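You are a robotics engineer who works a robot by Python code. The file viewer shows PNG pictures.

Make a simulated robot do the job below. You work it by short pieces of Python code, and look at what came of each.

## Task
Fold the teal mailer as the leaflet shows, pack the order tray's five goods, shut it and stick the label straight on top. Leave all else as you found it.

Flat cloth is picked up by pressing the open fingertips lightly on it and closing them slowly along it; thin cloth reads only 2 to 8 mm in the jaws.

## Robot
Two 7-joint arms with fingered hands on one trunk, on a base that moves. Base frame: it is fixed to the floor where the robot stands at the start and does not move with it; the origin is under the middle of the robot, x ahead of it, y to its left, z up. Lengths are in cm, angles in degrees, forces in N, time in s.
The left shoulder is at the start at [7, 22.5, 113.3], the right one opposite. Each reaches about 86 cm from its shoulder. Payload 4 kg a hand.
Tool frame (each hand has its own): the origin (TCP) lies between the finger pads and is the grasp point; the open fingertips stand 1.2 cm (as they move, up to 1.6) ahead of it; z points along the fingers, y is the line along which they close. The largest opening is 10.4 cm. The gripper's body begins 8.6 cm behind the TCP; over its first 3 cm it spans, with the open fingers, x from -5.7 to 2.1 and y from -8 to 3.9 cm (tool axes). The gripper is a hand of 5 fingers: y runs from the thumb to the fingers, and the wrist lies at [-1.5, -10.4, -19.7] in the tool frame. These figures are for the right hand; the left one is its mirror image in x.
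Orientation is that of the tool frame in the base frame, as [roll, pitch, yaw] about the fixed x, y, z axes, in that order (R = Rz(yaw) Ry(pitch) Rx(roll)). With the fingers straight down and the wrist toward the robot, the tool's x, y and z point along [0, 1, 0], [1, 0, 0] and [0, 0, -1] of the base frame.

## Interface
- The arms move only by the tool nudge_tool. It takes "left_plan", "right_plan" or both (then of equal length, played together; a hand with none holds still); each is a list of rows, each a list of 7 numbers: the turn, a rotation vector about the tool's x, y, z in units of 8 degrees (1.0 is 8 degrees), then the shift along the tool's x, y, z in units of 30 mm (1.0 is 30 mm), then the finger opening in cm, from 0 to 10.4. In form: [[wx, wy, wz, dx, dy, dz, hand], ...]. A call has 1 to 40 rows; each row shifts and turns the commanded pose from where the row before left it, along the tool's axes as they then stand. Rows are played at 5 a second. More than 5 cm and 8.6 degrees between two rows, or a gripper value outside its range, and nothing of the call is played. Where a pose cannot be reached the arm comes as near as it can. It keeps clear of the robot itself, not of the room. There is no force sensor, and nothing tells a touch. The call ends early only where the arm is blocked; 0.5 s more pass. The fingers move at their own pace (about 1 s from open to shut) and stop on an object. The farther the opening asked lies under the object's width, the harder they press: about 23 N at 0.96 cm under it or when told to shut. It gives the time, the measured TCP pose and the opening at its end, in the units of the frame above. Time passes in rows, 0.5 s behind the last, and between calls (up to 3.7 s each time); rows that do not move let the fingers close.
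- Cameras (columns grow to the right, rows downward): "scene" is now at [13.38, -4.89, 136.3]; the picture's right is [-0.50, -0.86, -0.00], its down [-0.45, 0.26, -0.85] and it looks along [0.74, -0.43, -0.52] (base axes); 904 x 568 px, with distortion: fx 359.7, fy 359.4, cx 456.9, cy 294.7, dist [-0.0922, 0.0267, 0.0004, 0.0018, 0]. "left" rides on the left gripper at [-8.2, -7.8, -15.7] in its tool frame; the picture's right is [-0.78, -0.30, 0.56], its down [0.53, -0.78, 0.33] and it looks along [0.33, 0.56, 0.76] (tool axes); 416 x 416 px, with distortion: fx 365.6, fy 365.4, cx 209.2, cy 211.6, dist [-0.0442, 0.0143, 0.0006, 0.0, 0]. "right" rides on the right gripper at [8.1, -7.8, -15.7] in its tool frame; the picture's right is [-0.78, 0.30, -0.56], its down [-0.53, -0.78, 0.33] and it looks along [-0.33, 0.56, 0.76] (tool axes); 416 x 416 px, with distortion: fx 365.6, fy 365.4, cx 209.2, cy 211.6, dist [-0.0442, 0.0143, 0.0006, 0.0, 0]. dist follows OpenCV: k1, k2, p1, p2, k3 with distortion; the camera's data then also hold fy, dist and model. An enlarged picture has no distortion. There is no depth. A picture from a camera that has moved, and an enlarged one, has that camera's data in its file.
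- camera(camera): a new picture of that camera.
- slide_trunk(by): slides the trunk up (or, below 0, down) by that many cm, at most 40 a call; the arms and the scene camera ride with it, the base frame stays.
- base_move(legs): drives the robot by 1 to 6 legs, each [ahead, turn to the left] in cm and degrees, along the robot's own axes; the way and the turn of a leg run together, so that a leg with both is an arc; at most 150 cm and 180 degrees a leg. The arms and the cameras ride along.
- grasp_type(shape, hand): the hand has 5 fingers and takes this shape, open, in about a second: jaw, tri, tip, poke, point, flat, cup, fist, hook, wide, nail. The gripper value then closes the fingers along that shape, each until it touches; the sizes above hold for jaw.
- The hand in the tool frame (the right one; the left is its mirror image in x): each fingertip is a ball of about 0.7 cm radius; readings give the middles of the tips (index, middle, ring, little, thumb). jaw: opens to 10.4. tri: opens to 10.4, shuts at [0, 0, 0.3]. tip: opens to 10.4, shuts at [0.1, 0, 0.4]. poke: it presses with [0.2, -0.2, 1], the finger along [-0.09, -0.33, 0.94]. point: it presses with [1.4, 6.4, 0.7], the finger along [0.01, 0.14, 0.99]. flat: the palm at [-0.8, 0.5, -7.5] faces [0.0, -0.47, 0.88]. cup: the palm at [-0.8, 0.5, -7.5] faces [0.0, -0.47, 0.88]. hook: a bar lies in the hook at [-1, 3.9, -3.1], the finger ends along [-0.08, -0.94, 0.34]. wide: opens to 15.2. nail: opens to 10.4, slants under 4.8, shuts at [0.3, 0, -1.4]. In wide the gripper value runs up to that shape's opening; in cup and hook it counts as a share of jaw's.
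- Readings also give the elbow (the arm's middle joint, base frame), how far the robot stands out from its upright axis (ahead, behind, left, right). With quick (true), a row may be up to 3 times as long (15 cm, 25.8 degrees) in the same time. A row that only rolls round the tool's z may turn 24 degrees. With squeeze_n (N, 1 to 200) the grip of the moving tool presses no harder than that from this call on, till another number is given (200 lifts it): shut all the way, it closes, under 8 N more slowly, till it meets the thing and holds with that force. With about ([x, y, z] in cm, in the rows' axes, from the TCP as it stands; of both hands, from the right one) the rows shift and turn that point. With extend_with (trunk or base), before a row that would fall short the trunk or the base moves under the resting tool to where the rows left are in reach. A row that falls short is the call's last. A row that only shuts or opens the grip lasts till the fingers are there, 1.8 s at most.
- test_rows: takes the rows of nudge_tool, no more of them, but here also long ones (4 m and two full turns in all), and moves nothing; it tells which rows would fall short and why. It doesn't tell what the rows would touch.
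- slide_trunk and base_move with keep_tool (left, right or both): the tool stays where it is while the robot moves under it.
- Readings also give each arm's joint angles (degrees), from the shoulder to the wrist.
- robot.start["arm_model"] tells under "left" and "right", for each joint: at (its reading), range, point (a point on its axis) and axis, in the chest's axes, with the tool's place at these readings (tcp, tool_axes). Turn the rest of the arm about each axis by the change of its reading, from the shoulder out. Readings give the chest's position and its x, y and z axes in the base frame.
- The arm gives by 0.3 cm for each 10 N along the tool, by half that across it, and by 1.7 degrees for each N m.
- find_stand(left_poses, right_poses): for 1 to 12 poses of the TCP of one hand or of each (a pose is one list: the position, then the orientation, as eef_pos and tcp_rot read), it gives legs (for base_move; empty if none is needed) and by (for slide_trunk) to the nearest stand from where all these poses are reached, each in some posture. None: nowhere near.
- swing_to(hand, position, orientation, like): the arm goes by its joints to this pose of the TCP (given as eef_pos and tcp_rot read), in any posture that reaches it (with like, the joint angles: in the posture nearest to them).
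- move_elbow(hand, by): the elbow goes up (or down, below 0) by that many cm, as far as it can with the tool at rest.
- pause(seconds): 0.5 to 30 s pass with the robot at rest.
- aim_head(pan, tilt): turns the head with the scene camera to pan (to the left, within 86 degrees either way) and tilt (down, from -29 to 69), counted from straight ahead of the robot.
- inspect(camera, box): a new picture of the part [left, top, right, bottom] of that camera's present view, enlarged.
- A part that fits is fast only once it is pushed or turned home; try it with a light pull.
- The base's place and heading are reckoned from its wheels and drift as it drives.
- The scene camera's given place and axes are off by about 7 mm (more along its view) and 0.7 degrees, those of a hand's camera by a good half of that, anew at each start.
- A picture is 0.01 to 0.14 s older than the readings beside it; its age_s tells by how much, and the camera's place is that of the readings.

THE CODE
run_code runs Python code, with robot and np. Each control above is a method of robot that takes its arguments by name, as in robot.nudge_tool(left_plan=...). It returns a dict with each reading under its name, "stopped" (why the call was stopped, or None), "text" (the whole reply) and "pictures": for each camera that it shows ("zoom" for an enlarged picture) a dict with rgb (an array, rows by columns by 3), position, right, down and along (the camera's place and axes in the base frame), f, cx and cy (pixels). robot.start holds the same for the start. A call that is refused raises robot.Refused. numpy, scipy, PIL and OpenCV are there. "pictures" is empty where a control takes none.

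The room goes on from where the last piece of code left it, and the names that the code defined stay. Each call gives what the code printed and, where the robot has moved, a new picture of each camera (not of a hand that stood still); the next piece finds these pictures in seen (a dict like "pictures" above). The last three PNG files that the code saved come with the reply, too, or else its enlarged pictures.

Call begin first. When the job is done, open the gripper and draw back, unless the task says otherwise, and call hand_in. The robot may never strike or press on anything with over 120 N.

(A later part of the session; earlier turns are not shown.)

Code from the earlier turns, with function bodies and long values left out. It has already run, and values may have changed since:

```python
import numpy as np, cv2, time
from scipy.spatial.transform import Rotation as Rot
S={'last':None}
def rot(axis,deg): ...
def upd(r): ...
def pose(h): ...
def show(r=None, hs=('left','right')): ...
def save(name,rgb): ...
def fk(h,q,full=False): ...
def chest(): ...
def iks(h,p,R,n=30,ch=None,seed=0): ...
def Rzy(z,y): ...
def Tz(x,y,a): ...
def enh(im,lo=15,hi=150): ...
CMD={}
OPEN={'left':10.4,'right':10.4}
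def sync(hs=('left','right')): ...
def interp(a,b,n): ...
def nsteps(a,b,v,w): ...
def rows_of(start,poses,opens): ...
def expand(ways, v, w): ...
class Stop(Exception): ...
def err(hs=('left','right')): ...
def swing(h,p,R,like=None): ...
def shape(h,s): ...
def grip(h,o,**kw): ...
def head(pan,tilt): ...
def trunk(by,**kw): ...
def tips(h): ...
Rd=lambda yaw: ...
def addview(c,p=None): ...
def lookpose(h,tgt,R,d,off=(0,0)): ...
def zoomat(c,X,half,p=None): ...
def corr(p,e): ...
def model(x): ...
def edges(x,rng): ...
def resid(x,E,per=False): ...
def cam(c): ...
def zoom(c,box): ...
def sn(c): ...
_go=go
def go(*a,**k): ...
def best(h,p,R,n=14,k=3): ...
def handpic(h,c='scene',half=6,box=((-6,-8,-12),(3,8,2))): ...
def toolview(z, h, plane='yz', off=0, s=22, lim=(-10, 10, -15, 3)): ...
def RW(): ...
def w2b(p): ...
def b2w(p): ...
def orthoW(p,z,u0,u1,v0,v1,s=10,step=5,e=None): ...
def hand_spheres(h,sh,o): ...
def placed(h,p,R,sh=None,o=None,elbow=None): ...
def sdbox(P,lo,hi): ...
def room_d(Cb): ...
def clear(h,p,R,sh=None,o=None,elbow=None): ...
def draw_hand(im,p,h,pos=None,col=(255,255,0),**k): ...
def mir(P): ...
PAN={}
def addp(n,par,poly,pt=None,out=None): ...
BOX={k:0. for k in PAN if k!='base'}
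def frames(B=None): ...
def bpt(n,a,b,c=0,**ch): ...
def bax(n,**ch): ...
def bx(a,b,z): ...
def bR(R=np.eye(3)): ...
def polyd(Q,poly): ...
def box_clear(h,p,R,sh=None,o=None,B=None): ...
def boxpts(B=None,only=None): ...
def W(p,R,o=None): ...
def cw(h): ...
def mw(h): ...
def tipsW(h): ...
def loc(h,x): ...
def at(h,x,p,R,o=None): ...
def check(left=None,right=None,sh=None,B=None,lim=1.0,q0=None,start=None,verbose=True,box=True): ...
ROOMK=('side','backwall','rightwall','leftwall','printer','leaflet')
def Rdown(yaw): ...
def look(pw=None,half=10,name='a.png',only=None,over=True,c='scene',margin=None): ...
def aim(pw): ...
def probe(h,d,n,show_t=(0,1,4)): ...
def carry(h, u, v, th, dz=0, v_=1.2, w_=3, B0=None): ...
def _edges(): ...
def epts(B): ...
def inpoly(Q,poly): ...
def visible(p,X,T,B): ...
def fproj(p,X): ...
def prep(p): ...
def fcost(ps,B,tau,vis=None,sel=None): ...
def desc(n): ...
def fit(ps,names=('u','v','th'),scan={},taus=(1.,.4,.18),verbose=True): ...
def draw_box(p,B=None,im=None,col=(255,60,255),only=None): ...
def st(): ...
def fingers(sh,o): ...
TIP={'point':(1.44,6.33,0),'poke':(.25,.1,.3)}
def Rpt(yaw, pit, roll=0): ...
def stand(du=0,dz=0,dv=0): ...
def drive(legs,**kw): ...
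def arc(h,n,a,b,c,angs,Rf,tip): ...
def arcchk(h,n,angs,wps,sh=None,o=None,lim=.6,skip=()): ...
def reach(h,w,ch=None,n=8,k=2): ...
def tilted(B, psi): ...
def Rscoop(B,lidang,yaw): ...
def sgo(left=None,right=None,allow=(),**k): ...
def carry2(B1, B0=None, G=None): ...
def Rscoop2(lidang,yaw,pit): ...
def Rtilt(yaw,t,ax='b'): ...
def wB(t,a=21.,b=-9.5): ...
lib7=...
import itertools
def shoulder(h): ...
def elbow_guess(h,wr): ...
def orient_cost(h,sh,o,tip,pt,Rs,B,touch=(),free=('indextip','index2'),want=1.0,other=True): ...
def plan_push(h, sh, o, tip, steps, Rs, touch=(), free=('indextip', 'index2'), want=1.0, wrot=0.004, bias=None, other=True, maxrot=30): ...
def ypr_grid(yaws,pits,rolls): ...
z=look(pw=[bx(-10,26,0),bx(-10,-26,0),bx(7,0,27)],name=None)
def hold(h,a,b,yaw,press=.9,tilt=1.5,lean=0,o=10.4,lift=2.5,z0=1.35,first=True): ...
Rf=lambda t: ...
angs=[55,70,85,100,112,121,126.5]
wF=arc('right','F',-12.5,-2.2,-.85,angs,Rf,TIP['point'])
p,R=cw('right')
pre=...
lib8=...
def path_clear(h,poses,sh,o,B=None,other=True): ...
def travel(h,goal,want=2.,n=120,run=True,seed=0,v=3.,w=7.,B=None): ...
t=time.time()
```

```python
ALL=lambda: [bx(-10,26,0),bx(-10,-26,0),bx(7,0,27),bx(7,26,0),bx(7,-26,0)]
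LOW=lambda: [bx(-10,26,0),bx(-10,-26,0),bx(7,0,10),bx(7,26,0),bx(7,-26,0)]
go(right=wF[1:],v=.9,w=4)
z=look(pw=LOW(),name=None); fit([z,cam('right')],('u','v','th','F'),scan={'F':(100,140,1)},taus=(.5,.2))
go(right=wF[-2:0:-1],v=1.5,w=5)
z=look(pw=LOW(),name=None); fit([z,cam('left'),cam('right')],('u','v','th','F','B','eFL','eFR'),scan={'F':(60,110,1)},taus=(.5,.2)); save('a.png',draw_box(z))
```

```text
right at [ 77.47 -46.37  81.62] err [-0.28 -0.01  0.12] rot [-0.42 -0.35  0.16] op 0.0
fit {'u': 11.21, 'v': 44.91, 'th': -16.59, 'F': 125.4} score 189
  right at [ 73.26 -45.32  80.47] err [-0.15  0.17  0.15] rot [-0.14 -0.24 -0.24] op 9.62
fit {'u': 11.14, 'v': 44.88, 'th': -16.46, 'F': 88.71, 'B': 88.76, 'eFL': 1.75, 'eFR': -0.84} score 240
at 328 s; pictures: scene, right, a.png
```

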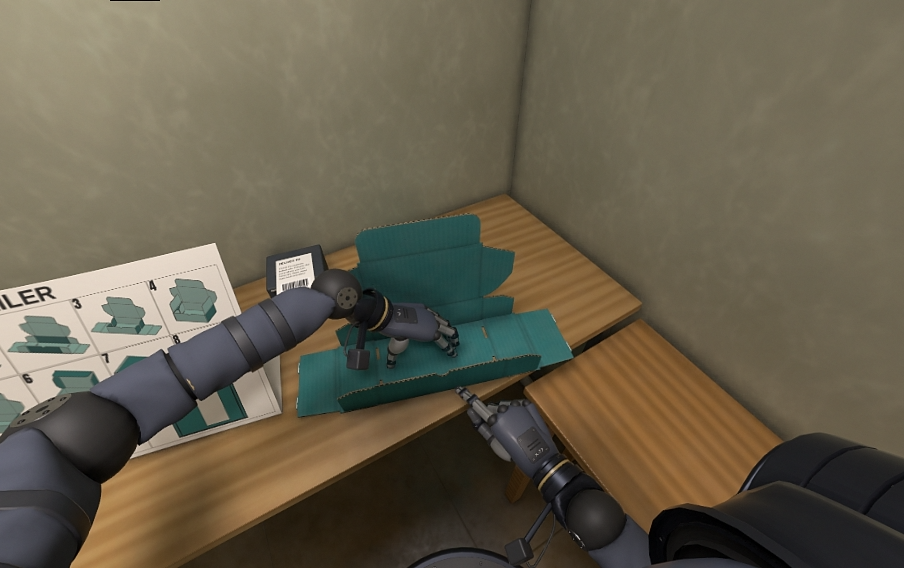

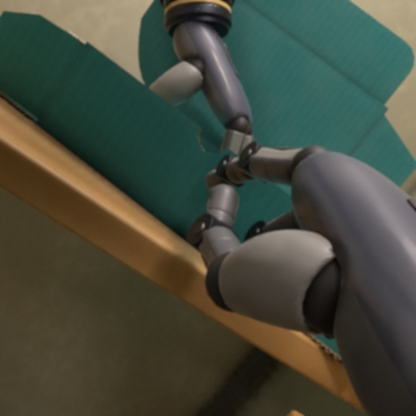

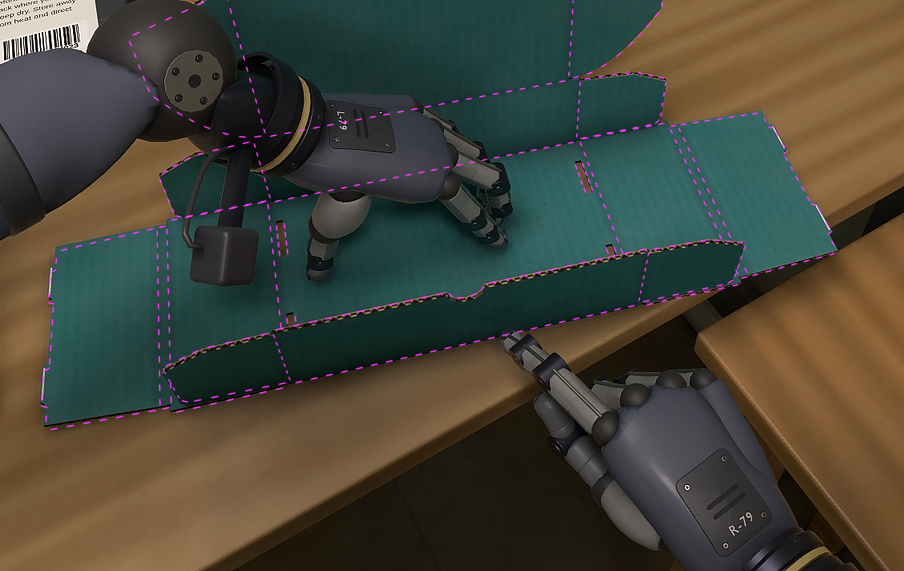

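```python
def ear_plan(h,n,angs,yaws,pits,rolls,r=4.8,hh=3.2,sh='point',**k):
    s=1 if n[-1]=='L' else -1; a=(6.95+hh)*(1 if n[1]=='B' else -1)
    steps=[(bpt(n,a,s*(11.15+r),-.85,**{n:t}),dict(BOX,**{n:max(t,BOX[n])})) for t in angs]
    G,Rs=ypr_grid(yaws,pits,rolls); bias=np.array([1e-4*g[2]**2 for g in G])
    idx,m,c=plan_push(h,sh,0,TIP[sh],steps,Rs,touch=(n,),bias=bias,**k)
    print(n,'cost %.1f'%c,[(t,G[i],mm) for t,i,mm in zip(angs,idx,m)])
    return [at(h,TIP[sh],st_[0],Rs[i]) for st_,i in zip(steps,idx)]
angs=[-12,5,25,45,65,85,100,115,130]
t=time.time()
wEF=ear_plan('right','eFR',angs,range(15,121,15),(35,50,65,80),(-30,0,30))
wEB=ear_plan('right','eBR',angs,range(45,136,15),(35,50,65,80),(-60,-30,0,30,60))
print(time.time()-t)
```

```text
eFR cost 0.7 [(-12, (60, 65, 0), 1.5), (5, (60, 65, 0), 0.8), (25, (60, 65, 0), 1.2), (45, (60, 65, 0), 1.5), (65, (60, 65, 0), 1.5), (85, (60, 65, 0), 1.5), (100, (60, 65, 0), 1.3), (115, (60, 65, 0), 1.0), (130, (60, 65, 0), 0.7)]
eBR cost 8.1 [(-12, (60, 80, -30), 0.8), (5, (120, 80, 30), 0.3), (25, (90, 80, 0), 0.5), (45, (75, 65, 0), 0.8), (65, (75, 65, 0), 1.3), (85, (75, 65, 0), 1.5), (100, (75, 65, 0), 1.6), (115, (75, 65, 0), 1.5), (130, (75, 65, 0), 1.2)]
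0.5164773464202881
at 328 s; pictures: none, as the robot has not moved
```

```python
wEF=ear_plan('right','eFR',angs,(60,),(65,),(0,),hh=2.8)
travel('right',wEF[0])
go(right=wEF[1:],v=.8,w=4)
RS=lambda: [bx(-10,0,0),bx(-10,-26,0),bx(7,0,10),bx(7,-26,8)]
z=look(pw=RS(),name=None); fit([z,cam('left'),cam('right')],('u','v','th','F','eFR'),scan={'eFR':(60,150,2)},taus=(.5,.2)); save('a.png',draw_box(z))
go(right=wEF[-2:3:-1],v=1.2,w=5)
z=look(pw=RS(),name=None); fit([z,cam('left'),cam('right')],('u','v','th','F','eFR'),scan={'eFR':(40,150,2)},taus=(.5,.2)); save('b.png',draw_box(z))
```

```text
eFR cost 0.7 [(-12, (60, 65, 0), 1.5), (5, (60, 65, 0), 0.8), (25, (60, 65, 0), 1.2), (45, (60, 65, 0), 1.5), (65, (60, 65, 0), 1.5), (85, (60, 65, 0), 1.5), (100, (60, 65, 0), 1.3), (115, (60, 65, 0), 1.0), (130, (60, 65, 0), 0.7)]
 travel right cost 0.5 lack 0.0 ends [1.89 1.04]
  right at [ 74.08 -62.06  80.4 ] err [-0.31  0.02  0.33] rot [-0.12 -0.16 -0.24] op 9.62
  right at [ 80.99 -55.94  80.34] err [-0.15 -0.07  0.13] rot [-0.04 -0.22 -0.44] op 0.0
fit {'u': 11.1, 'v': 44.86, 'th': -16.32, 'F': 88.68, 'eFR': 130.26} score 185
  right at [ 80.31 -61.02  80.47] err [-0.02 -0.    0.27] rot [-0.2  -0.1  -0.24] op 0.0
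fit {'u': 11.21, 'v': 44.86, 'th': -16.59, 'F': 85.23, 'eFR': 92.96} score 205
at 342 s; pictures: scene, right, a.png, b.png
```

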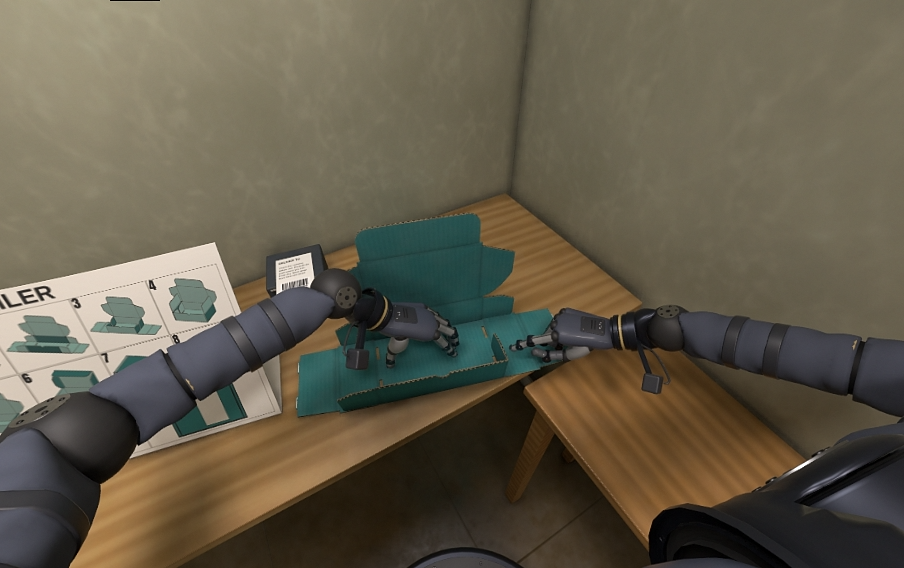

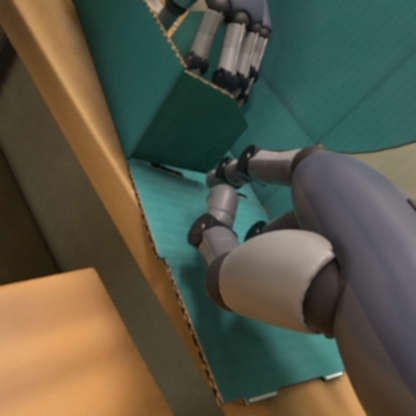

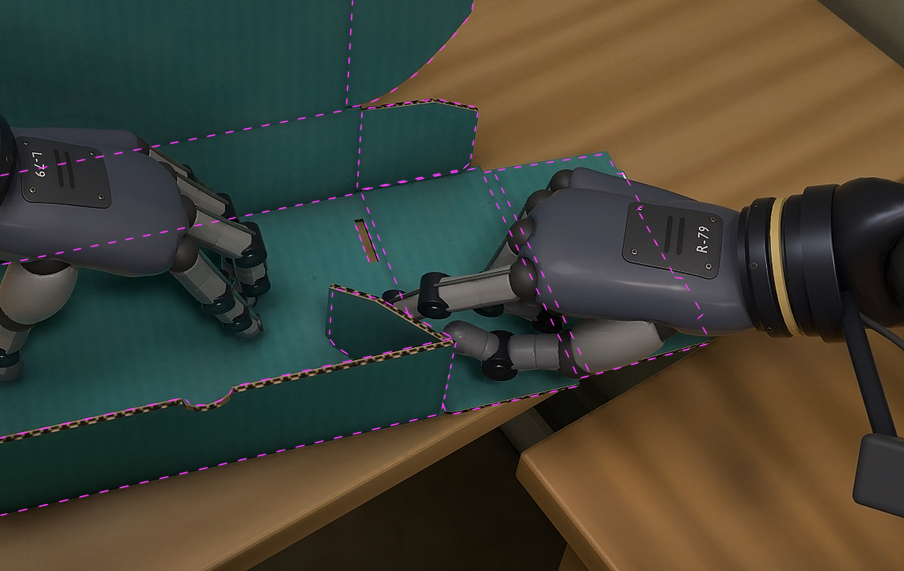

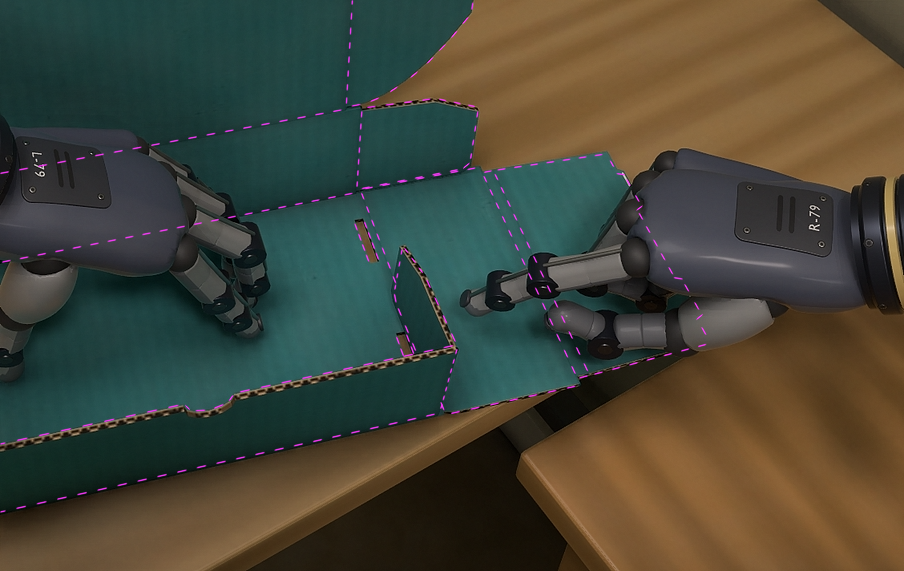

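```python
wEB=ear_plan('right','eBR',angs,range(70,121,10),(55,65,75),(-20,-10,0,10,20),hh=2.6,r=5.2,want=.8)
travel('right',wEB[0],want=1.5)
go(right=wEB[1:],v=.8,w=4)
z=look(pw=RS(),name=None); fit([z,cam('left'),cam('right')],('u','v','th','F','B','lid','eBR'),scan={'eBR':(60,150,2)},taus=(.5,.2)); save('a.png',draw_box(z))
go(right=wEB[-2:3:-1],v=1.2,w=5)
z=look(pw=RS(),name=None); fit([z,cam('left'),cam('right')],('u','v','th','F','B','lid','eBR','eFR'),scan={'eBR':(40,150,2)},taus=(.5,.2)); save('b.png',draw_box(z))
```

```text
eBR cost 14.2 [(-12, (90, 75, 20), 0.7), (5, (100, 75, 20), 0.1), (25, (80, 75, 0), 0.4), (45, (80, 75, 0), 0.8), (65, (80, 65, 0), 1.3), (85, (80, 65, 0), 1.4), (100, (80, 65, 0), 1.4), (115, (80, 65, 0), 1.4), (130, (80, 65, 0), 1.0)]
 travel right cost 1.0 lack 0.0 ends [1.63 0.73]
  right at [ 92.66 -65.01  81.18] err [-0.03  0.05  0.28] rot [ 0.07 -0.23 -0.15] op 0.0
  right at [ 88.39 -56.62  80.23] err [-0.05  0.02  0.22] rot [-0.4  -0.3  -0.21] op 0.0
fit {'u': 11.13, 'v': 44.79, 'th': -16.27, 'F': 85.37, 'B': 89.94, 'lid': 1.12, 'eBR': 128.27} score 186
  right at [ 87.85 -62.36  80.14] err [-0.14 -0.1   0.13] rot [-0.4  -0.3  -0.31] op 9.61
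fit {'u': 11.17, 'v': 44.83, 'th': -16.27, 'F': 85.02, 'B': 88.56, 'lid': -2.37, 'eBR': 96.18, 'eFR': 93.98} score 232
at 358 s; pictures: scene, right, a.png, b.png
```

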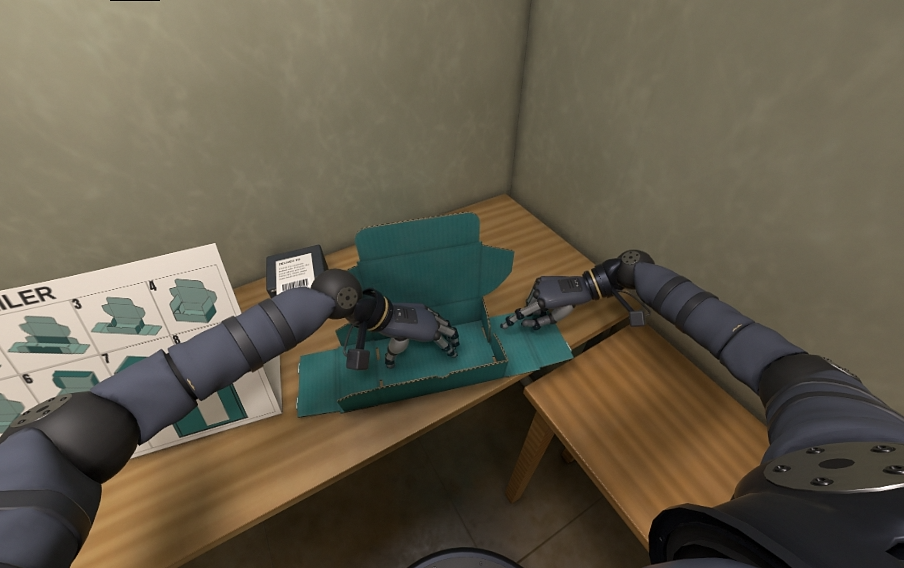

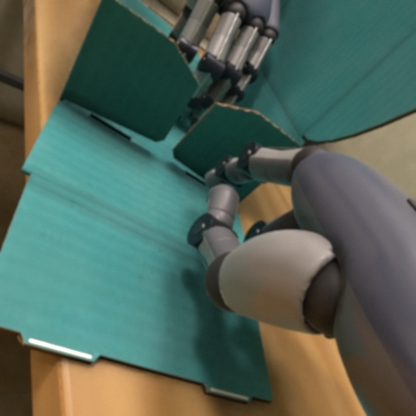

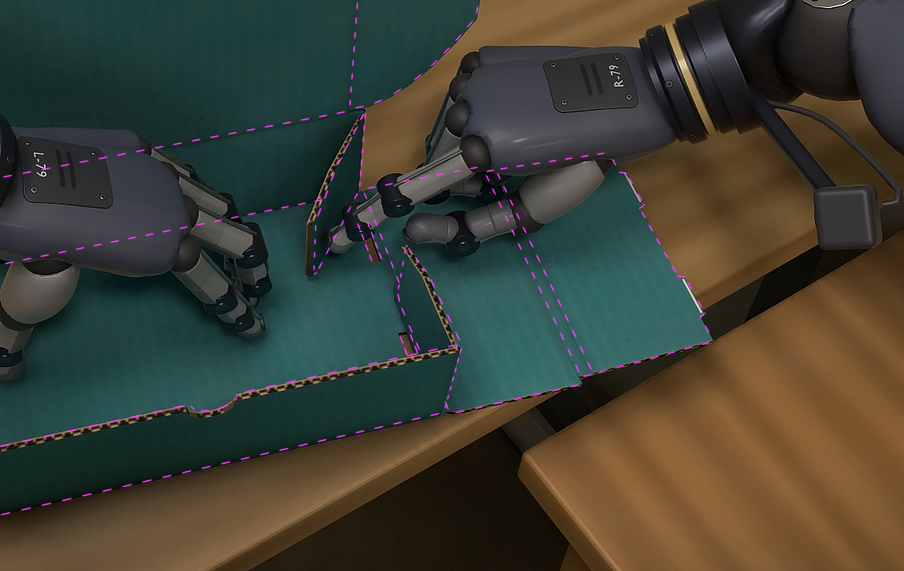

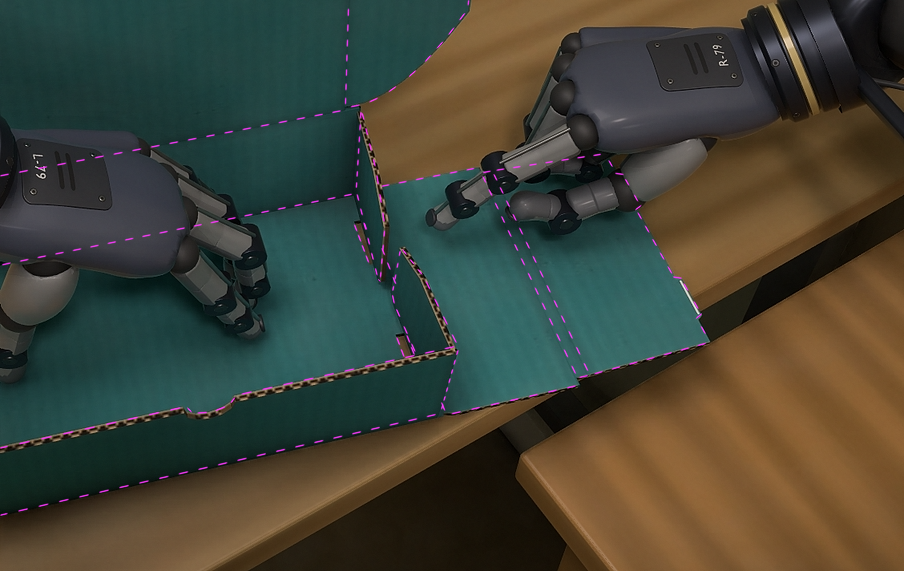

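```python
p,R=cw('right'); go(right=W(p+[-1,-3,7],R))
p,R=cw('left'); go(left=W(p+[0,0,2],R)); 
travel('left',W([-3,66,103],Rpt(-35,70)))
shape('right','jaw'); grip('right',5)
g0=at('right',(0,0,0),bx(-7.1,1.5,2.8),bR(Rdown(0)))
BG=dict(BOX); GP=(b2w(g0[0]),RW().T@g0[1])
g1=carry2(dict(BOX,u=9,v=38,th=19))
print(reach('right',g0),reach('right',g1))
travel('right',at('right',(0,0,0),bx(-7.1,1.5,10),bR(Rdown(0))))
sgo(right=g0,v=2); show()
```

```text
right at [ 87.56 -65.27  87.1 ] err [0.02 0.12 0.09] rot [-0.4  -0.3  -0.31] op 9.61
  left at [ 87.46 -39.34  82.35] err [-0.27  0.14  0.  ] rot [0.01 0.1  0.16] op 9.8
 travel left cost 111.5 lack 0.1 ends [ 1.05 -1.54]
  left at [ 77.07 -28.78 101.6 ] err [ 7.59 -5.05 -1.4 ] rot [ 2.8   4.63 -6.38] op 9.87
right jaw open 9.52 tips [[0.63, 5.9, 0.3], [-1.14, 5.05, 0.49], [-2.84, 5.24, 0.16], [-4.43, 4.81, -1.4], [0.22, -5.17, 0.39]]
right open 4.98 tips [[0.66, 3.17, 0.41], [-1.08, 3.2, 0.4], [-2.64, 3.26, 0.08], [-4.2, 3.4, -1.29], [-0.09, -3.31, 0.26]]
[(13, [77, 35, -110, 128, -151, 86, -71], [-9, 20, 111]), (7, [-6, -16, -17, 128, -27, -88, 8], [-32, 52, 86])] [(15, [-2, 9, 6, 129, 28, -94, -22], [-33, 37, 85]), (15, [44, 70, -72, 129, -141, 49, -140], [-29, 11, 109])]
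 travel right cost 2.3 lack 0.0 ends [-0.25 -1.06]
  right at [ 81.33 -56.42  89.68] err [  1.06 -16.61  -0.32] rot [-2.37 -2.84 13.82] op 4.98
 chk right n 4 ikerr 7.2 margin 2 {'other': (-0.9, 'camera/index2', 0)}
  right at [ 81.79 -56.79  82.6 ] err [  1.52 -16.98  -0.2 ] rot [-2.37 -2.84 13.82] op 4.98
t 373.7 stopped: None base [37.49, -29.62, -0.2] chest [37.62, -30.0, 118.13]
  left [77.12, -28.77, 101.56] [165.4, -0.2, 58.6] open 9.87 jaw q [81.7, 35.5, -82.6, 143.8, 37.9, -84.3, 75.9] elb [72.54, 10.24, 114.42]
  right [81.79, -56.79, 82.6] [177.2, 2.4, 97.7] open 4.98 jaw q [-4.2, 9.9, 8.2, 128.5, -163.9, 85.2, 171.8] elb [44.22, -58.37, 85.66]
at 374 s; pictures: scene, right, left
```

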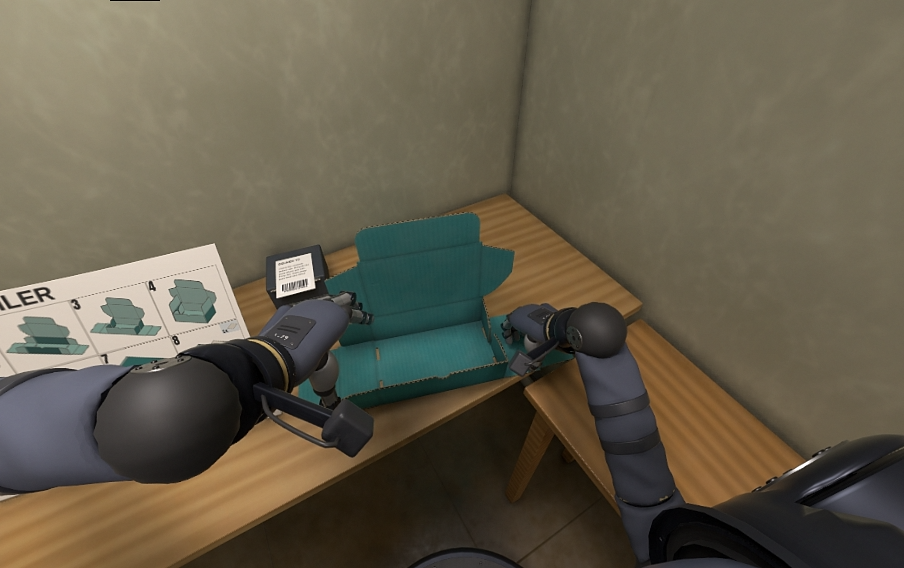

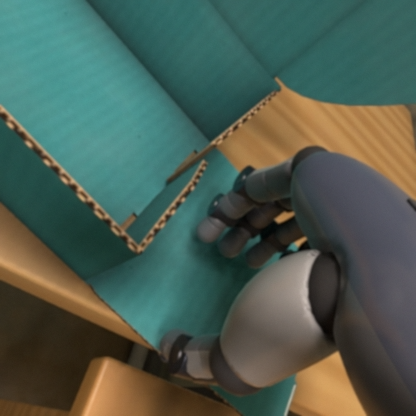

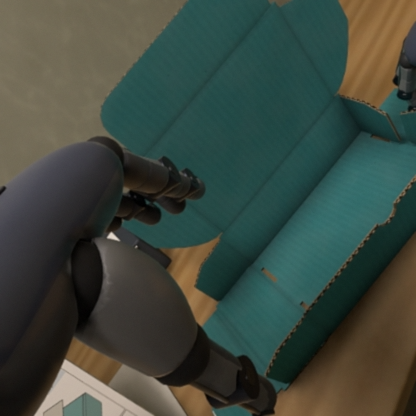

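```python
def go(left=None,right=None,v=3.,w=7.,test=False,quiet=False,tol=2.2,**kw):
    if test: return _go(left=left,right=right,v=v,w=w,test=True)
    ways={h:(x if isinstance(x,list) else [x]) for h,x in (('left',left),('right',right)) if x is not None}
    PS,OP=expand(ways,v,w); hs=list(ways); N=len(PS[hs[0]])
    nch=int(np.ceil(N/40)); sz=int(np.ceil(N/nch))
    for i in range(0,N,sz):
        r=upd(robot.nudge_tool(**{h+'_plan':rows_of(CMD[h],PS[h][i:i+sz],OP[h][i:i+sz]) for h in hs},**kw)); S['txt']=r['text']
        for h in hs: CMD[h]=PS[h][min(N,i+sz)-1]; OPEN[h]=float(OP[h][min(N,i+sz)-1])
        extra=[l for l in r['text'].split('\n') if l.split(':')[0] not in robot.start]
        bad=any(np.linalg.norm(pose(h)[0]-CMD[h][0])>tol or np.degrees(Rot.from_matrix(pose(h)[1]@CMD[h][1].T).magnitude())>3*tol for h in hs)
        if extra: print('TEXT:',' | '.join(extra)[:500])
        if r['stopped'] or bad or any('short' in l for l in extra):
            print('STOPPED',r['stopped']); err(hs); sync(hs); show(); raise Stop()
    if not quiet: err(hs)
    return r
sync(); p,R=cw('right'); go(right=W(p+[0,-1,10],R))
print(b2w(CMD['left'][0]))
```

```text
TEXT: right joints allow a turn about the tool's z of: [0.0, -360.0]
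  right at [ 81.84 -57.58  92.46] err [-0.13  0.19 -0.14] rot [-0.2  -0.03  0.  ] op 4.98
[  3.62  59.68 101.56]
at 375 s; pictures: scene, right
```

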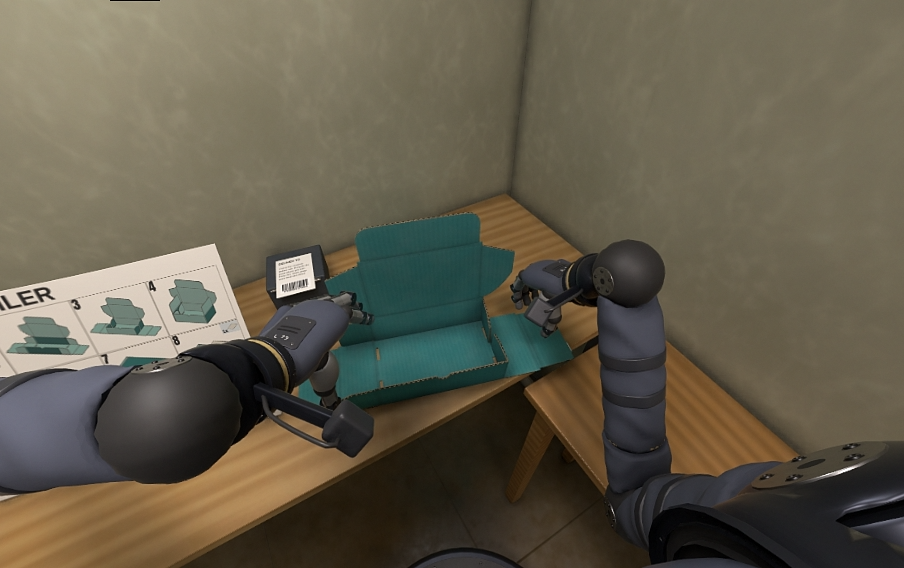

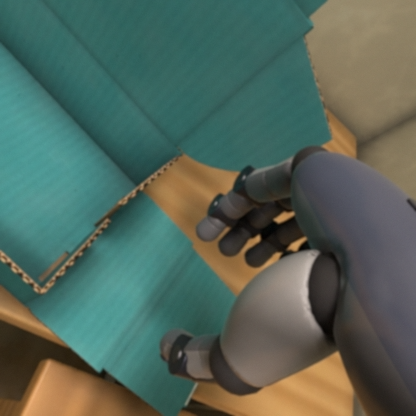

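```python
PARKL=W([16,78,119],Rpt(-35,75)); print(reach('left',PARKL))
p,R=cw('left'); sgo(left=[W(p+[3,4,10],R),PARKL]); show(hs=['left'])
def fkb(h,q):
    c,C=chest(); P,RR=fk(h,q); return C@P+c,C@RR
q=np.array(S['last']['right_joint angles']); print(q)
wp=[]
for j6 in (60,35,10):
    qq=q.copy(); qq[5]=j6; wp.append(fkb('right',qq))
sgo(right=wp); show(hs=['right'])
q=np.array(S['last']['right_joint angles']); qq=q.copy(); qq[4]=q[4]+180 if q[4]<-90 else q[4]; qq[5]=-25; qq[6]=q[6]-180 if q[6]>90 else q[6]
g=fkb('right',qq); print(qq,b2w(g[0]))
swing('right',g[0],g[1],like=qq); show(hs=['right'])
```

```text
[(20, [-8, 124, 28, 124, 103, -37, 32], [-15, 112, 137]), (20, [103, 69, -69, 124, -95, 71, -145], [-6, 114, 122])]
 chk left n 16 ikerr 0.8 margin 2 {}
TEXT: left joints allow a turn about the tool's z of: [190.0, -160.0]
  left at [ 85.97  -8.58 119.14] err [-0.09 -0.03  0.14] rot [ 0.09 -0.04 -0.2 ] op 9.87
t 377.6 stopped: None base [37.49, -29.62, -0.2] chest [37.62, -29.96, 118.17]
  left [85.97, -8.58, 119.14] [165.0, -0.1, 65.0] open 9.87 jaw q [94.2, 67.5, -58.1, 124.1, 83.0, -75.0, 34.3] elb [58.78, 22.25, 120.25]
[  10.3   10.7   11.8  135.6 -160.9  107.3  172.7]
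 chk right n 19 ikerr 0.0 margin 2 {}
TEXT: right joints allow a turn about the tool's z of: [10.0, -80.0]
  right at [ 88.1  -58.78 125.25] err [-0.22 -0.07 -0.08] rot [-0.36 -0.42  0.07] op 4.98
t 381.1 stopped: None base [37.49, -29.62, -0.2] chest [37.58, -29.91, 118.29]
  right [88.1, -58.78, 125.25] [79.4, 3.2, 86.9] open 4.98 jaw q [10.7, 5.8, 14.5, 135.8, -136.0, 12.2, 145.7] elb [52.65, -56.16, 86.58]
[ 10.7   5.8  14.5 135.8  44.  -25.  -34.3] [ 11.51  30.21 121.45]
t 385.5 stopped: None base [37.49, -29.62, -0.2] chest [37.58, -29.93, 118.25]
  right [90.02, -56.32, 121.5] [90.5, 7.8, 92.1] open 4.98 jaw q [10.3, 6.9, 14.0, 135.9, 42.4, -24.0, -32.0] elb [52.46, -56.91, 86.26]
at 385 s; pictures: scene, right, left
```

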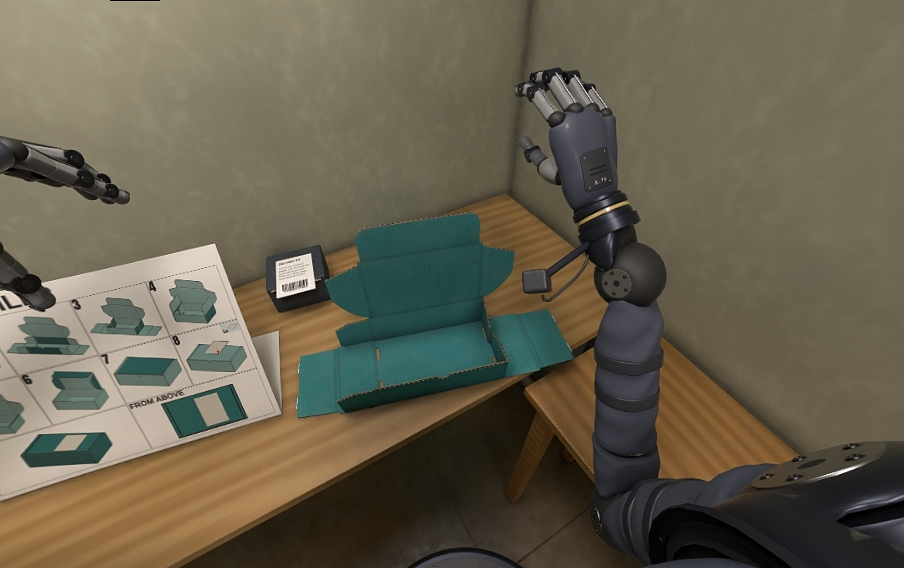

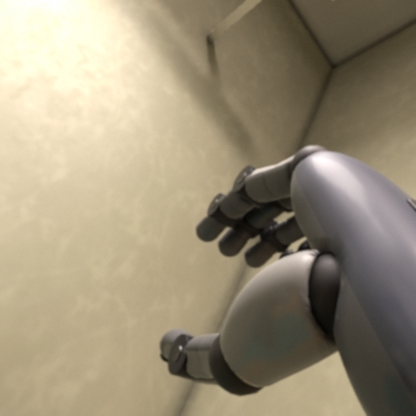

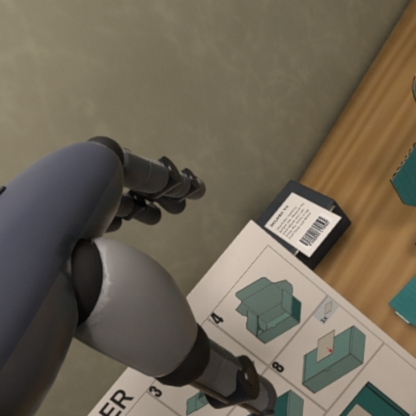

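```python
def rtest(left=None,right=None,v=3.,w=7.):
    ways={h:(x if isinstance(x,list) else [x]) for h,x in (('left',left),('right',right)) if x is not None}
    PS,OP=expand(ways,v,w); hs=list(ways); N=len(PS[hs[0]]); idx=sorted(set(np.linspace(0,N-1,min(N,40)).round().astype(int)))
    r=robot.test_rows(**{h+'_plan':rows_of(CMD[h],[PS[h][i] for i in idx],[OP[h][i] for i in idx]) for h in hs})
    ok=r['text'].startswith('every row is in reach')
    if not ok: print('REACH:',r['text'][:450])
    return ok
def sgo(left=None,right=None,allow=(),**k):
    res=check(left,right,verbose=k.pop('verbose',True))
    for h,m in res.items():
        for n in ROOMK+('table',):
            if n not in allow and n in m and m[n][0]<(0.8 if n!='table' else -0.6): raise Stop('room: %s %s %s'%(h,n,m[n]))
    if not rtest(left,right) and 'reach' not in allow: raise Stop('reach')
    return go(left=left,right=right,**k)
_rs=dict(robot.start); 
import builtins
_print=builtins.print
def print(*a,**k):
    if a and a[0]=='TEXT:':
        t=' | '.join(x for x in a[1].split(' | ') if 'joints allow a turn' not in x)
        if t: _print('TEXT:',t)
    else: _print(*a,**k)
trunk(7)
z=look(pw=ALL(),name=None); fit([z],('u','v','th','F','B','lid','eBR','eFR'),taus=(.5,.2))
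travel('right',at('right',(0,0,0),bx(-7.1,1.5,10),bR(Rdown(0))))
g0=at('right',(0,0,0),bx(-7.1,1.5,2.8),bR(Rdown(0)))
sgo(right=g0,v=2); show(hs=['right'])
```

```text
fit {'u': 11.21, 'v': 44.88, 'th': -16.47, 'F': 84.5, 'B': 86.37, 'lid': 2.67, 'eBR': 95.72, 'eFR': 94.57} score 222
 travel right cost 1.9 lack -1.2 ends [9.   3.17]
  right at [ 80.04 -39.89  90.15] err [-0.27 -0.16  0.15] rot [-0.46  0.35  0.06] op 4.98
 chk right n 4 ikerr 0.0 margin 19 {}
  right at [ 80.19 -40.06  82.72] err [-0.12 -0.33 -0.08] rot [-0.46  0.35  0.06] op 4.98
t 392.3 stopped: None base [37.49, -29.62, -0.2] chest [37.57, -29.93, 125.24]
  right [80.19, -40.06, 82.72] [-179.7, 0.5, 83.8] open 4.98 jaw q [2.9, 15.2, -37.1, 118.8, -12.4, -85.9, 44.7] elb [47.6, -59.91, 93.32]
at 392 s; pictures: scene, right, left, 408_zoom.png
```

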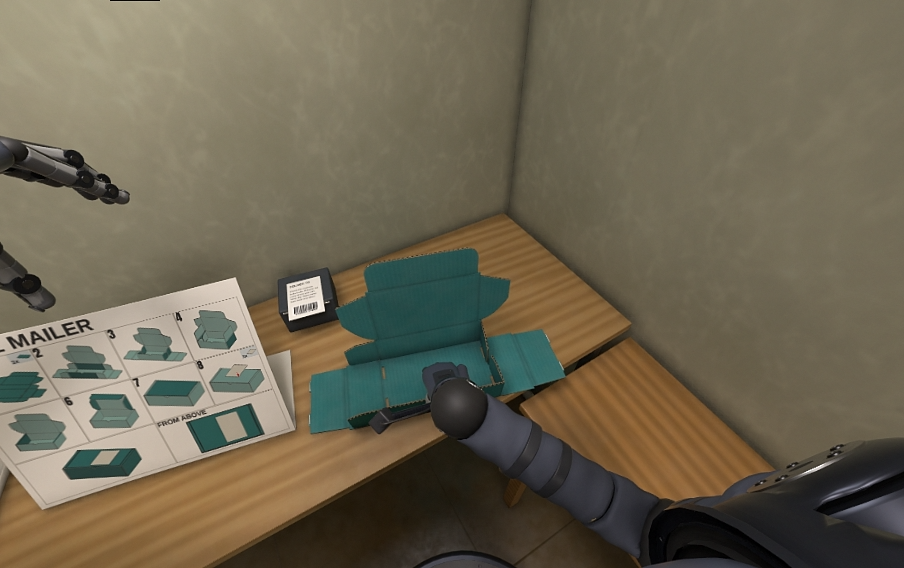

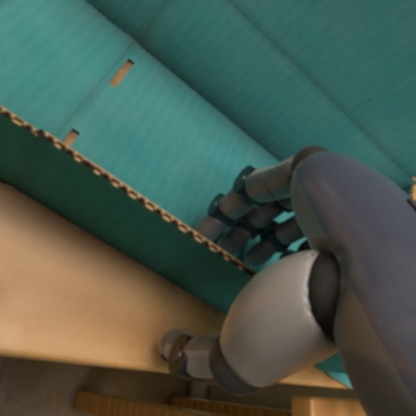

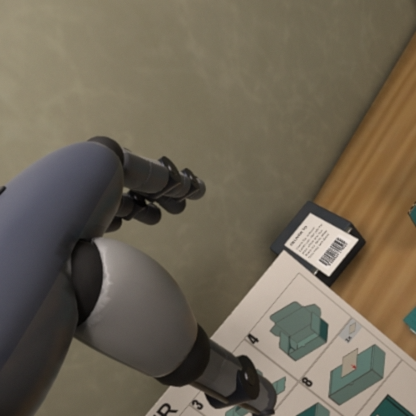

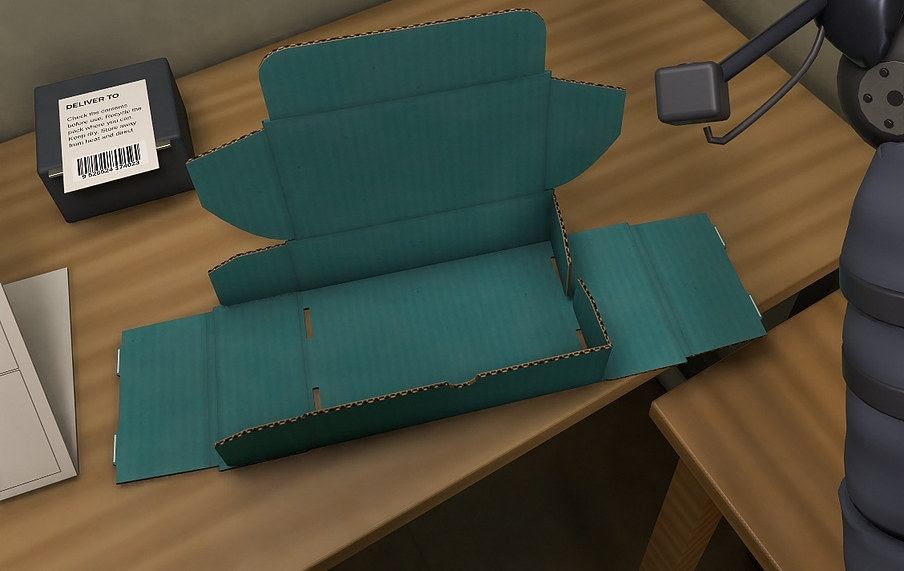

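```python
grip('right',0,squeeze_n=18)
BG=dict(BOX); GP=cw('right')
sgo(right=[carry2(dict(BG,z=.15)),carry2(dict(BG,u=11,v=41,th=2,z=.15)),carry2(dict(BG,u=9.3,v=38,th=19,z=.15))],v=1,w=3,verbose=False)
BOX.update(u=9.3,v=38,th=15)
z=look(pw=ALL(),name=None); fit([z,cam('right')],('u','v','th','F','B','lid'),taus=(2,1,.5,.2)); save('a.png',draw_box(z)); print(bpt('iL',-6.4,25.5),bpt('base',-6.95,11.4))
```

```text
right open 0.01 tips [[0.67, 0.47, 0.41], [-1.08, 0.48, 0.43], [-2.85, 0.45, 0.1], [-4.33, 0.33, -1.21], [0.0, -0.78, 0.34]]
  right at [ 79.69 -51.57  83.11] err [ 0.07 -0.31  0.16] rot [-0.23  0.21 -0.  ] op 0.01
fit {'u': 9.06, 'v': 36.84, 'th': 10.05, 'F': 88.9, 'B': 86.27, 'lid': 0.78} score 180
Traceback (most recent call last):
  File "code75", line 6, in <module>
    z=look(pw=ALL(),name=None); fit([z,cam('right')],('u','v','th','F','B','lid'),taus=(2,1,.5,.2)); save('a.png',draw_box(z)); print(bpt('iL',-6.4,25.5),bpt('base',-6.95,11.4))
                                                                                                                                ~~~~~^^^^^^^^^^^^^^^^^^^^^^^^^^^^^^^^^^^^^^^^^^^^
  File "code74", line 20, in print
    if a and a[0]=='TEXT:':
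             ^^^^^^^^^^^^^
ValueError: The truth value of an array with more than one element is ambiguous. Use a.any() or a.all()
at 398 s; pictures: scene, right, a.png
```

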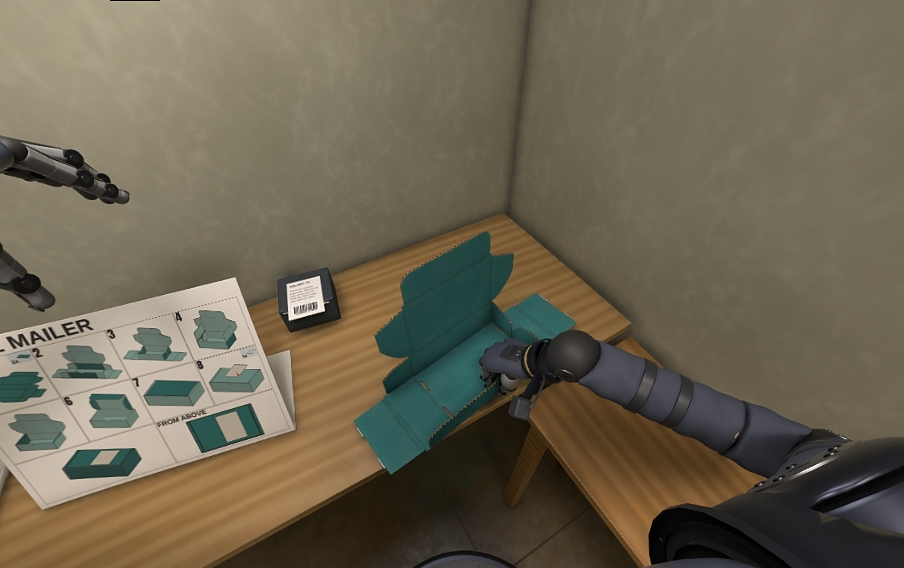

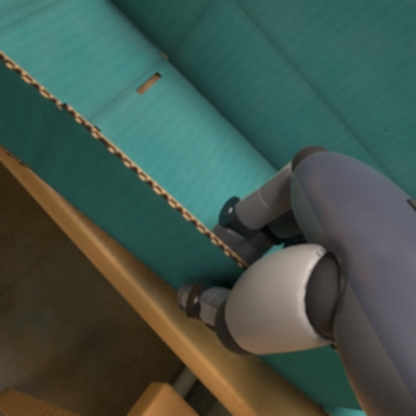

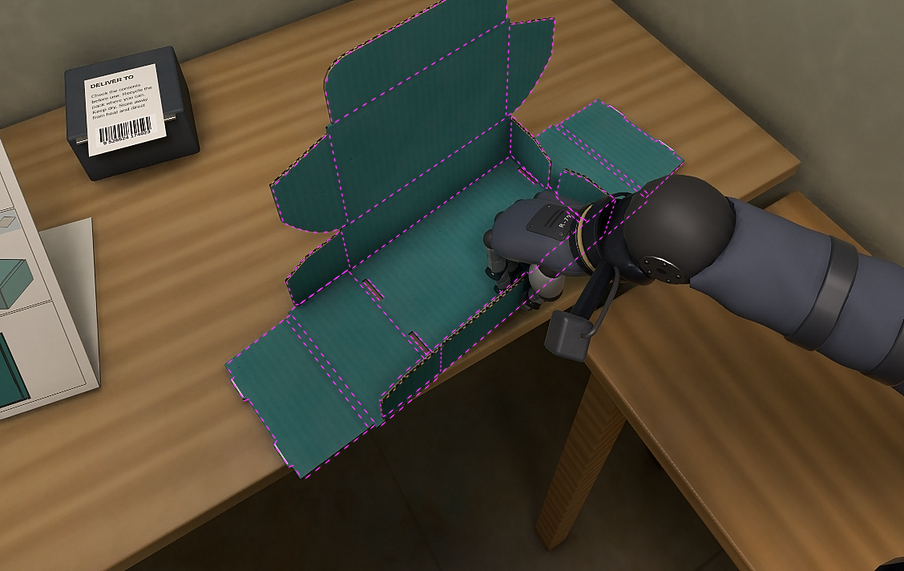

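```python
def print(*a,**k):
    if a and isinstance(a[0],str) and a[0]=='TEXT:':
        t=' | '.join(x for x in a[1].split(' | ') if 'joints allow a turn' not in x)
        if t: _print('TEXT:',t)
    else: _print(*a,**k)
BG=dict(BOX); GP=cw('right')
sgo(right=[carry2(dict(BG,u=7.2,v=38,th=13.5))],v=1,w=3,verbose=False); BOX.update(u=7.2,v=38,th=13)
p,R=cw('right'); go(right=W(p+[0,0,-.15],R)); grip('right',5,squeeze_n=200)
p,R=cw('right'); sgo(right=W(p+[0,0,8],R),verbose=False)
z=look(pw=ALL(),name=None); fit([z,cam('right')],('u','v','th','F','B','lid'),taus=(1,.5,.2))
travel('right',at('right',(0,0,0),bx(-.3,-2,9),bR(Rdown(90)),10.4))
hold('right',-.3,-2,90,press=.9,lean=2,first=False)
z=look(pw=ALL(),name=None); fit([z,cam('right')],('u','v','th','F','B','lid','eFR','eBR'),taus=(1,.5,.2)); save('a.png',draw_box(z)); show()
```

```text
right at [ 77.62 -51.16  83.08] err [-0.03 -0.3   0.13] rot [-0.19  0.11 -0.15] op 0.01
  right at [ 77.53 -51.05  82.86] err [-0.12 -0.19  0.06] rot [-0.11  0.17 -0.15] op 0.01
right open 4.84 tips [[0.7, 3.25, 0.37], [-1.18, 3.2, 0.38], [-2.79, 3.24, -0.05], [-4.16, 3.44, -1.2], [0.02, -3.29, 0.37]]
  right at [ 77.48 -51.03  90.94] err [-0.17 -0.17  0.14] rot [-0.19  0.11 -0.15] op 4.84
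fit {'u': 7.05, 'v': 37.83, 'th': 12.59, 'F': 86.38, 'B': 85.9, 'lid': 3.12} score 218
 travel right cost 0.2 lack 0.0 ends [5.51 1.72]
  right at [ 84.63 -51.66  89.21] err [-0.23 -0.03  0.21] rot [-0.13  0.05  0.11] op 9.55
 chk right n 5 ikerr 0.0 margin 25 {'table': (0.5, 'thumbtip', 4), 'base': (0.4, 'thumbtip', 4)}
  right at [ 84.78 -51.77  81.13] err [-0.08 -0.14  0.68] rot [-0.04  0.09  0.01] op 9.52
  tipz [80.99 81.02 81.41 83.16 80.9 ]
fit {'u': 7.18, 'v': 37.85, 'th': 12.8, 'F': 87.12, 'B': 86.06, 'lid': 3.38, 'eFR': 95.12, 'eBR': 91.23} score 216
t 407.6 stopped: None base [37.48, -29.61, -0.2] chest [37.41, -29.8, 125.29]
  left [85.57, -8.69, 126.12] [164.9, -0.3, 65.0] open 9.87 jaw q [95.8, 67.8, -60.0, 124.3, 83.2, -74.4, 34.6] elb [58.79, 22.41, 127.68]
  right [84.78, -51.77, 81.13] [178.5, 1.9, -157.2] open 9.52 jaw q [34.8, 38.7, -43.1, 77.5, 88.9, -85.4, -94.1] elb [60.87, -72.1, 104.3]
at 408 s; pictures: scene, right, a.png
```

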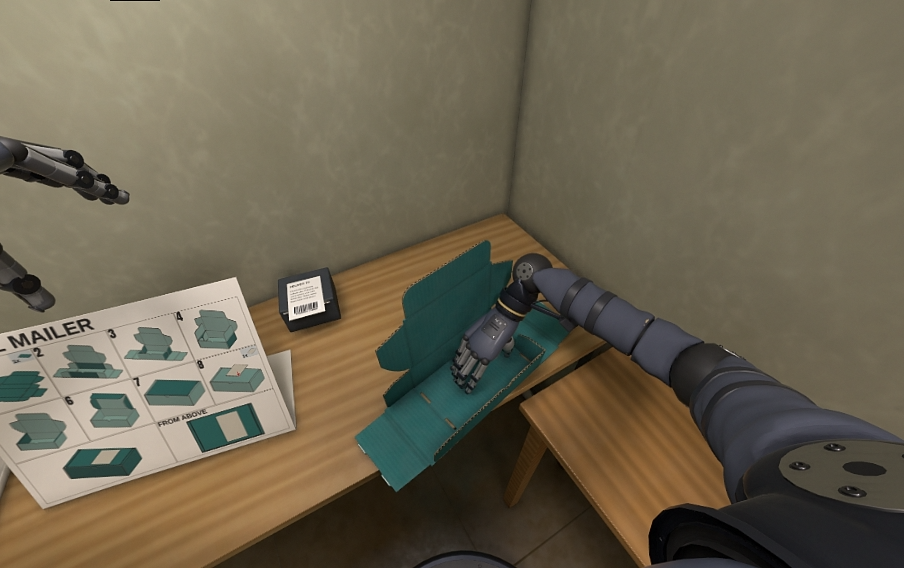

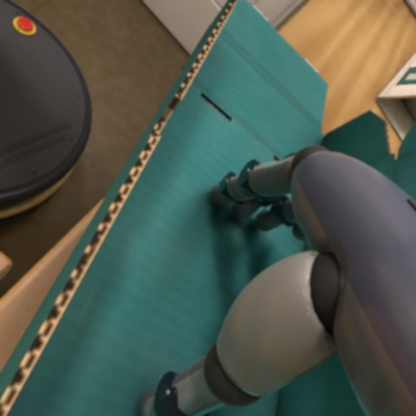

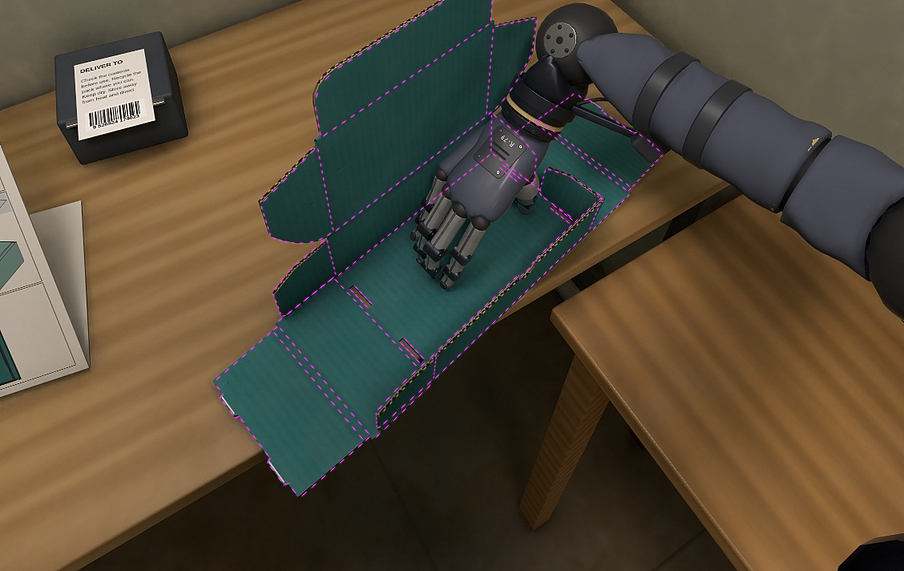

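```python
shape('left','point'); OPEN['left']=0
angs=[-12,5,25,45,65,85,100,115,128.5]
wEF=ear_plan('left','eFL',angs,(-60,-70,-80),(65,75),(-20,0,20),hh=2.6)
print(reach('left',wEF[0],k=1))
travel('left',wEF[0]); show(hs=['left'])
sgo(left=wEF[1:],v=.8,w=4,verbose=False)
LS=lambda: [bx(-10,0,0),bx(-10,26,0),bx(7,0,10),bx(7,26,8)]
z=look(pw=LS(),name=None); fit([z,cam('left'),cam('right')],('u','v','th','F','eFL'),scan={'eFL':(60,150,2)},taus=(.5,.2))
go(left=wEF[-2:3:-1],v=1.2,w=5)
z=look(pw=LS(),name=None); fit([z,cam('left'),cam('right')],('u','v','th','F','eFL'),scan={'eFL':(40,150,2)},taus=(.5,.2)); save('b.png',draw_box(z))
```

```text
left point open 0.03 tips [[-1.3, 6.27, 0.1], [0.95, -0.87, -5.21], [2.48, -0.96, -6.04], [3.67, -1.1, -6.21], [-1.78, 3.32, -2.72]]
eFL cost 0.7 [(-12, (-60, 65, 0), 1.7), (5, (-60, 65, 0), 0.7), (25, (-60, 65, 0), 1.1), (45, (-60, 65, 0), 1.4), (65, (-60, 65, 0), 1.4), (85, (-60, 65, 0), 1.5), (100, (-60, 65, 0), 1.3), (115, (-60, 65, 0), 1.0), (128.5, (-60, 65, 0), 0.7)]
[(21, [47, 23, -125, 118, 143, 75, -80], [-1, 94, 103])]
 travel left cost 1.4 lack 0.1 ends [ 9.  -5.6]
  left at [ 66.83 -34.    80.2 ] err [0.4  0.1  0.38] rot [-0.  -0.   0.2] op 9.61
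t 418.2 stopped: None base [37.49, -29.62, -0.2] chest [37.4, -29.8, 125.25]
  left [66.83, -34.0, 80.2] [155.0, 0.0, 53.2] open 9.61 point q [20.0, 32.3, -94.9, 118.9, -42.3, -58.5, 77.3] elb [54.74, 8.55, 97.78]
  left at [ 74.92 -38.03  80.31] err [ 0.23 -0.04  0.18] rot [0.14 0.02 0.4 ] op 9.61
fit {'u': 7.13, 'v': 37.84, 'th': 12.81, 'F': 79.19, 'eFL': 109.56} score 172
  left at [ 72.65 -33.63  80.23] err [ 0.22 -0.22  0.12] rot [0.14 0.02 0.4 ] op 9.61
fit {'u': 7.17, 'v': 37.87, 'th': 12.6, 'F': 79.38, 'eFL': 119.86} score 160
at 427 s; pictures: scene, left, b.png
```

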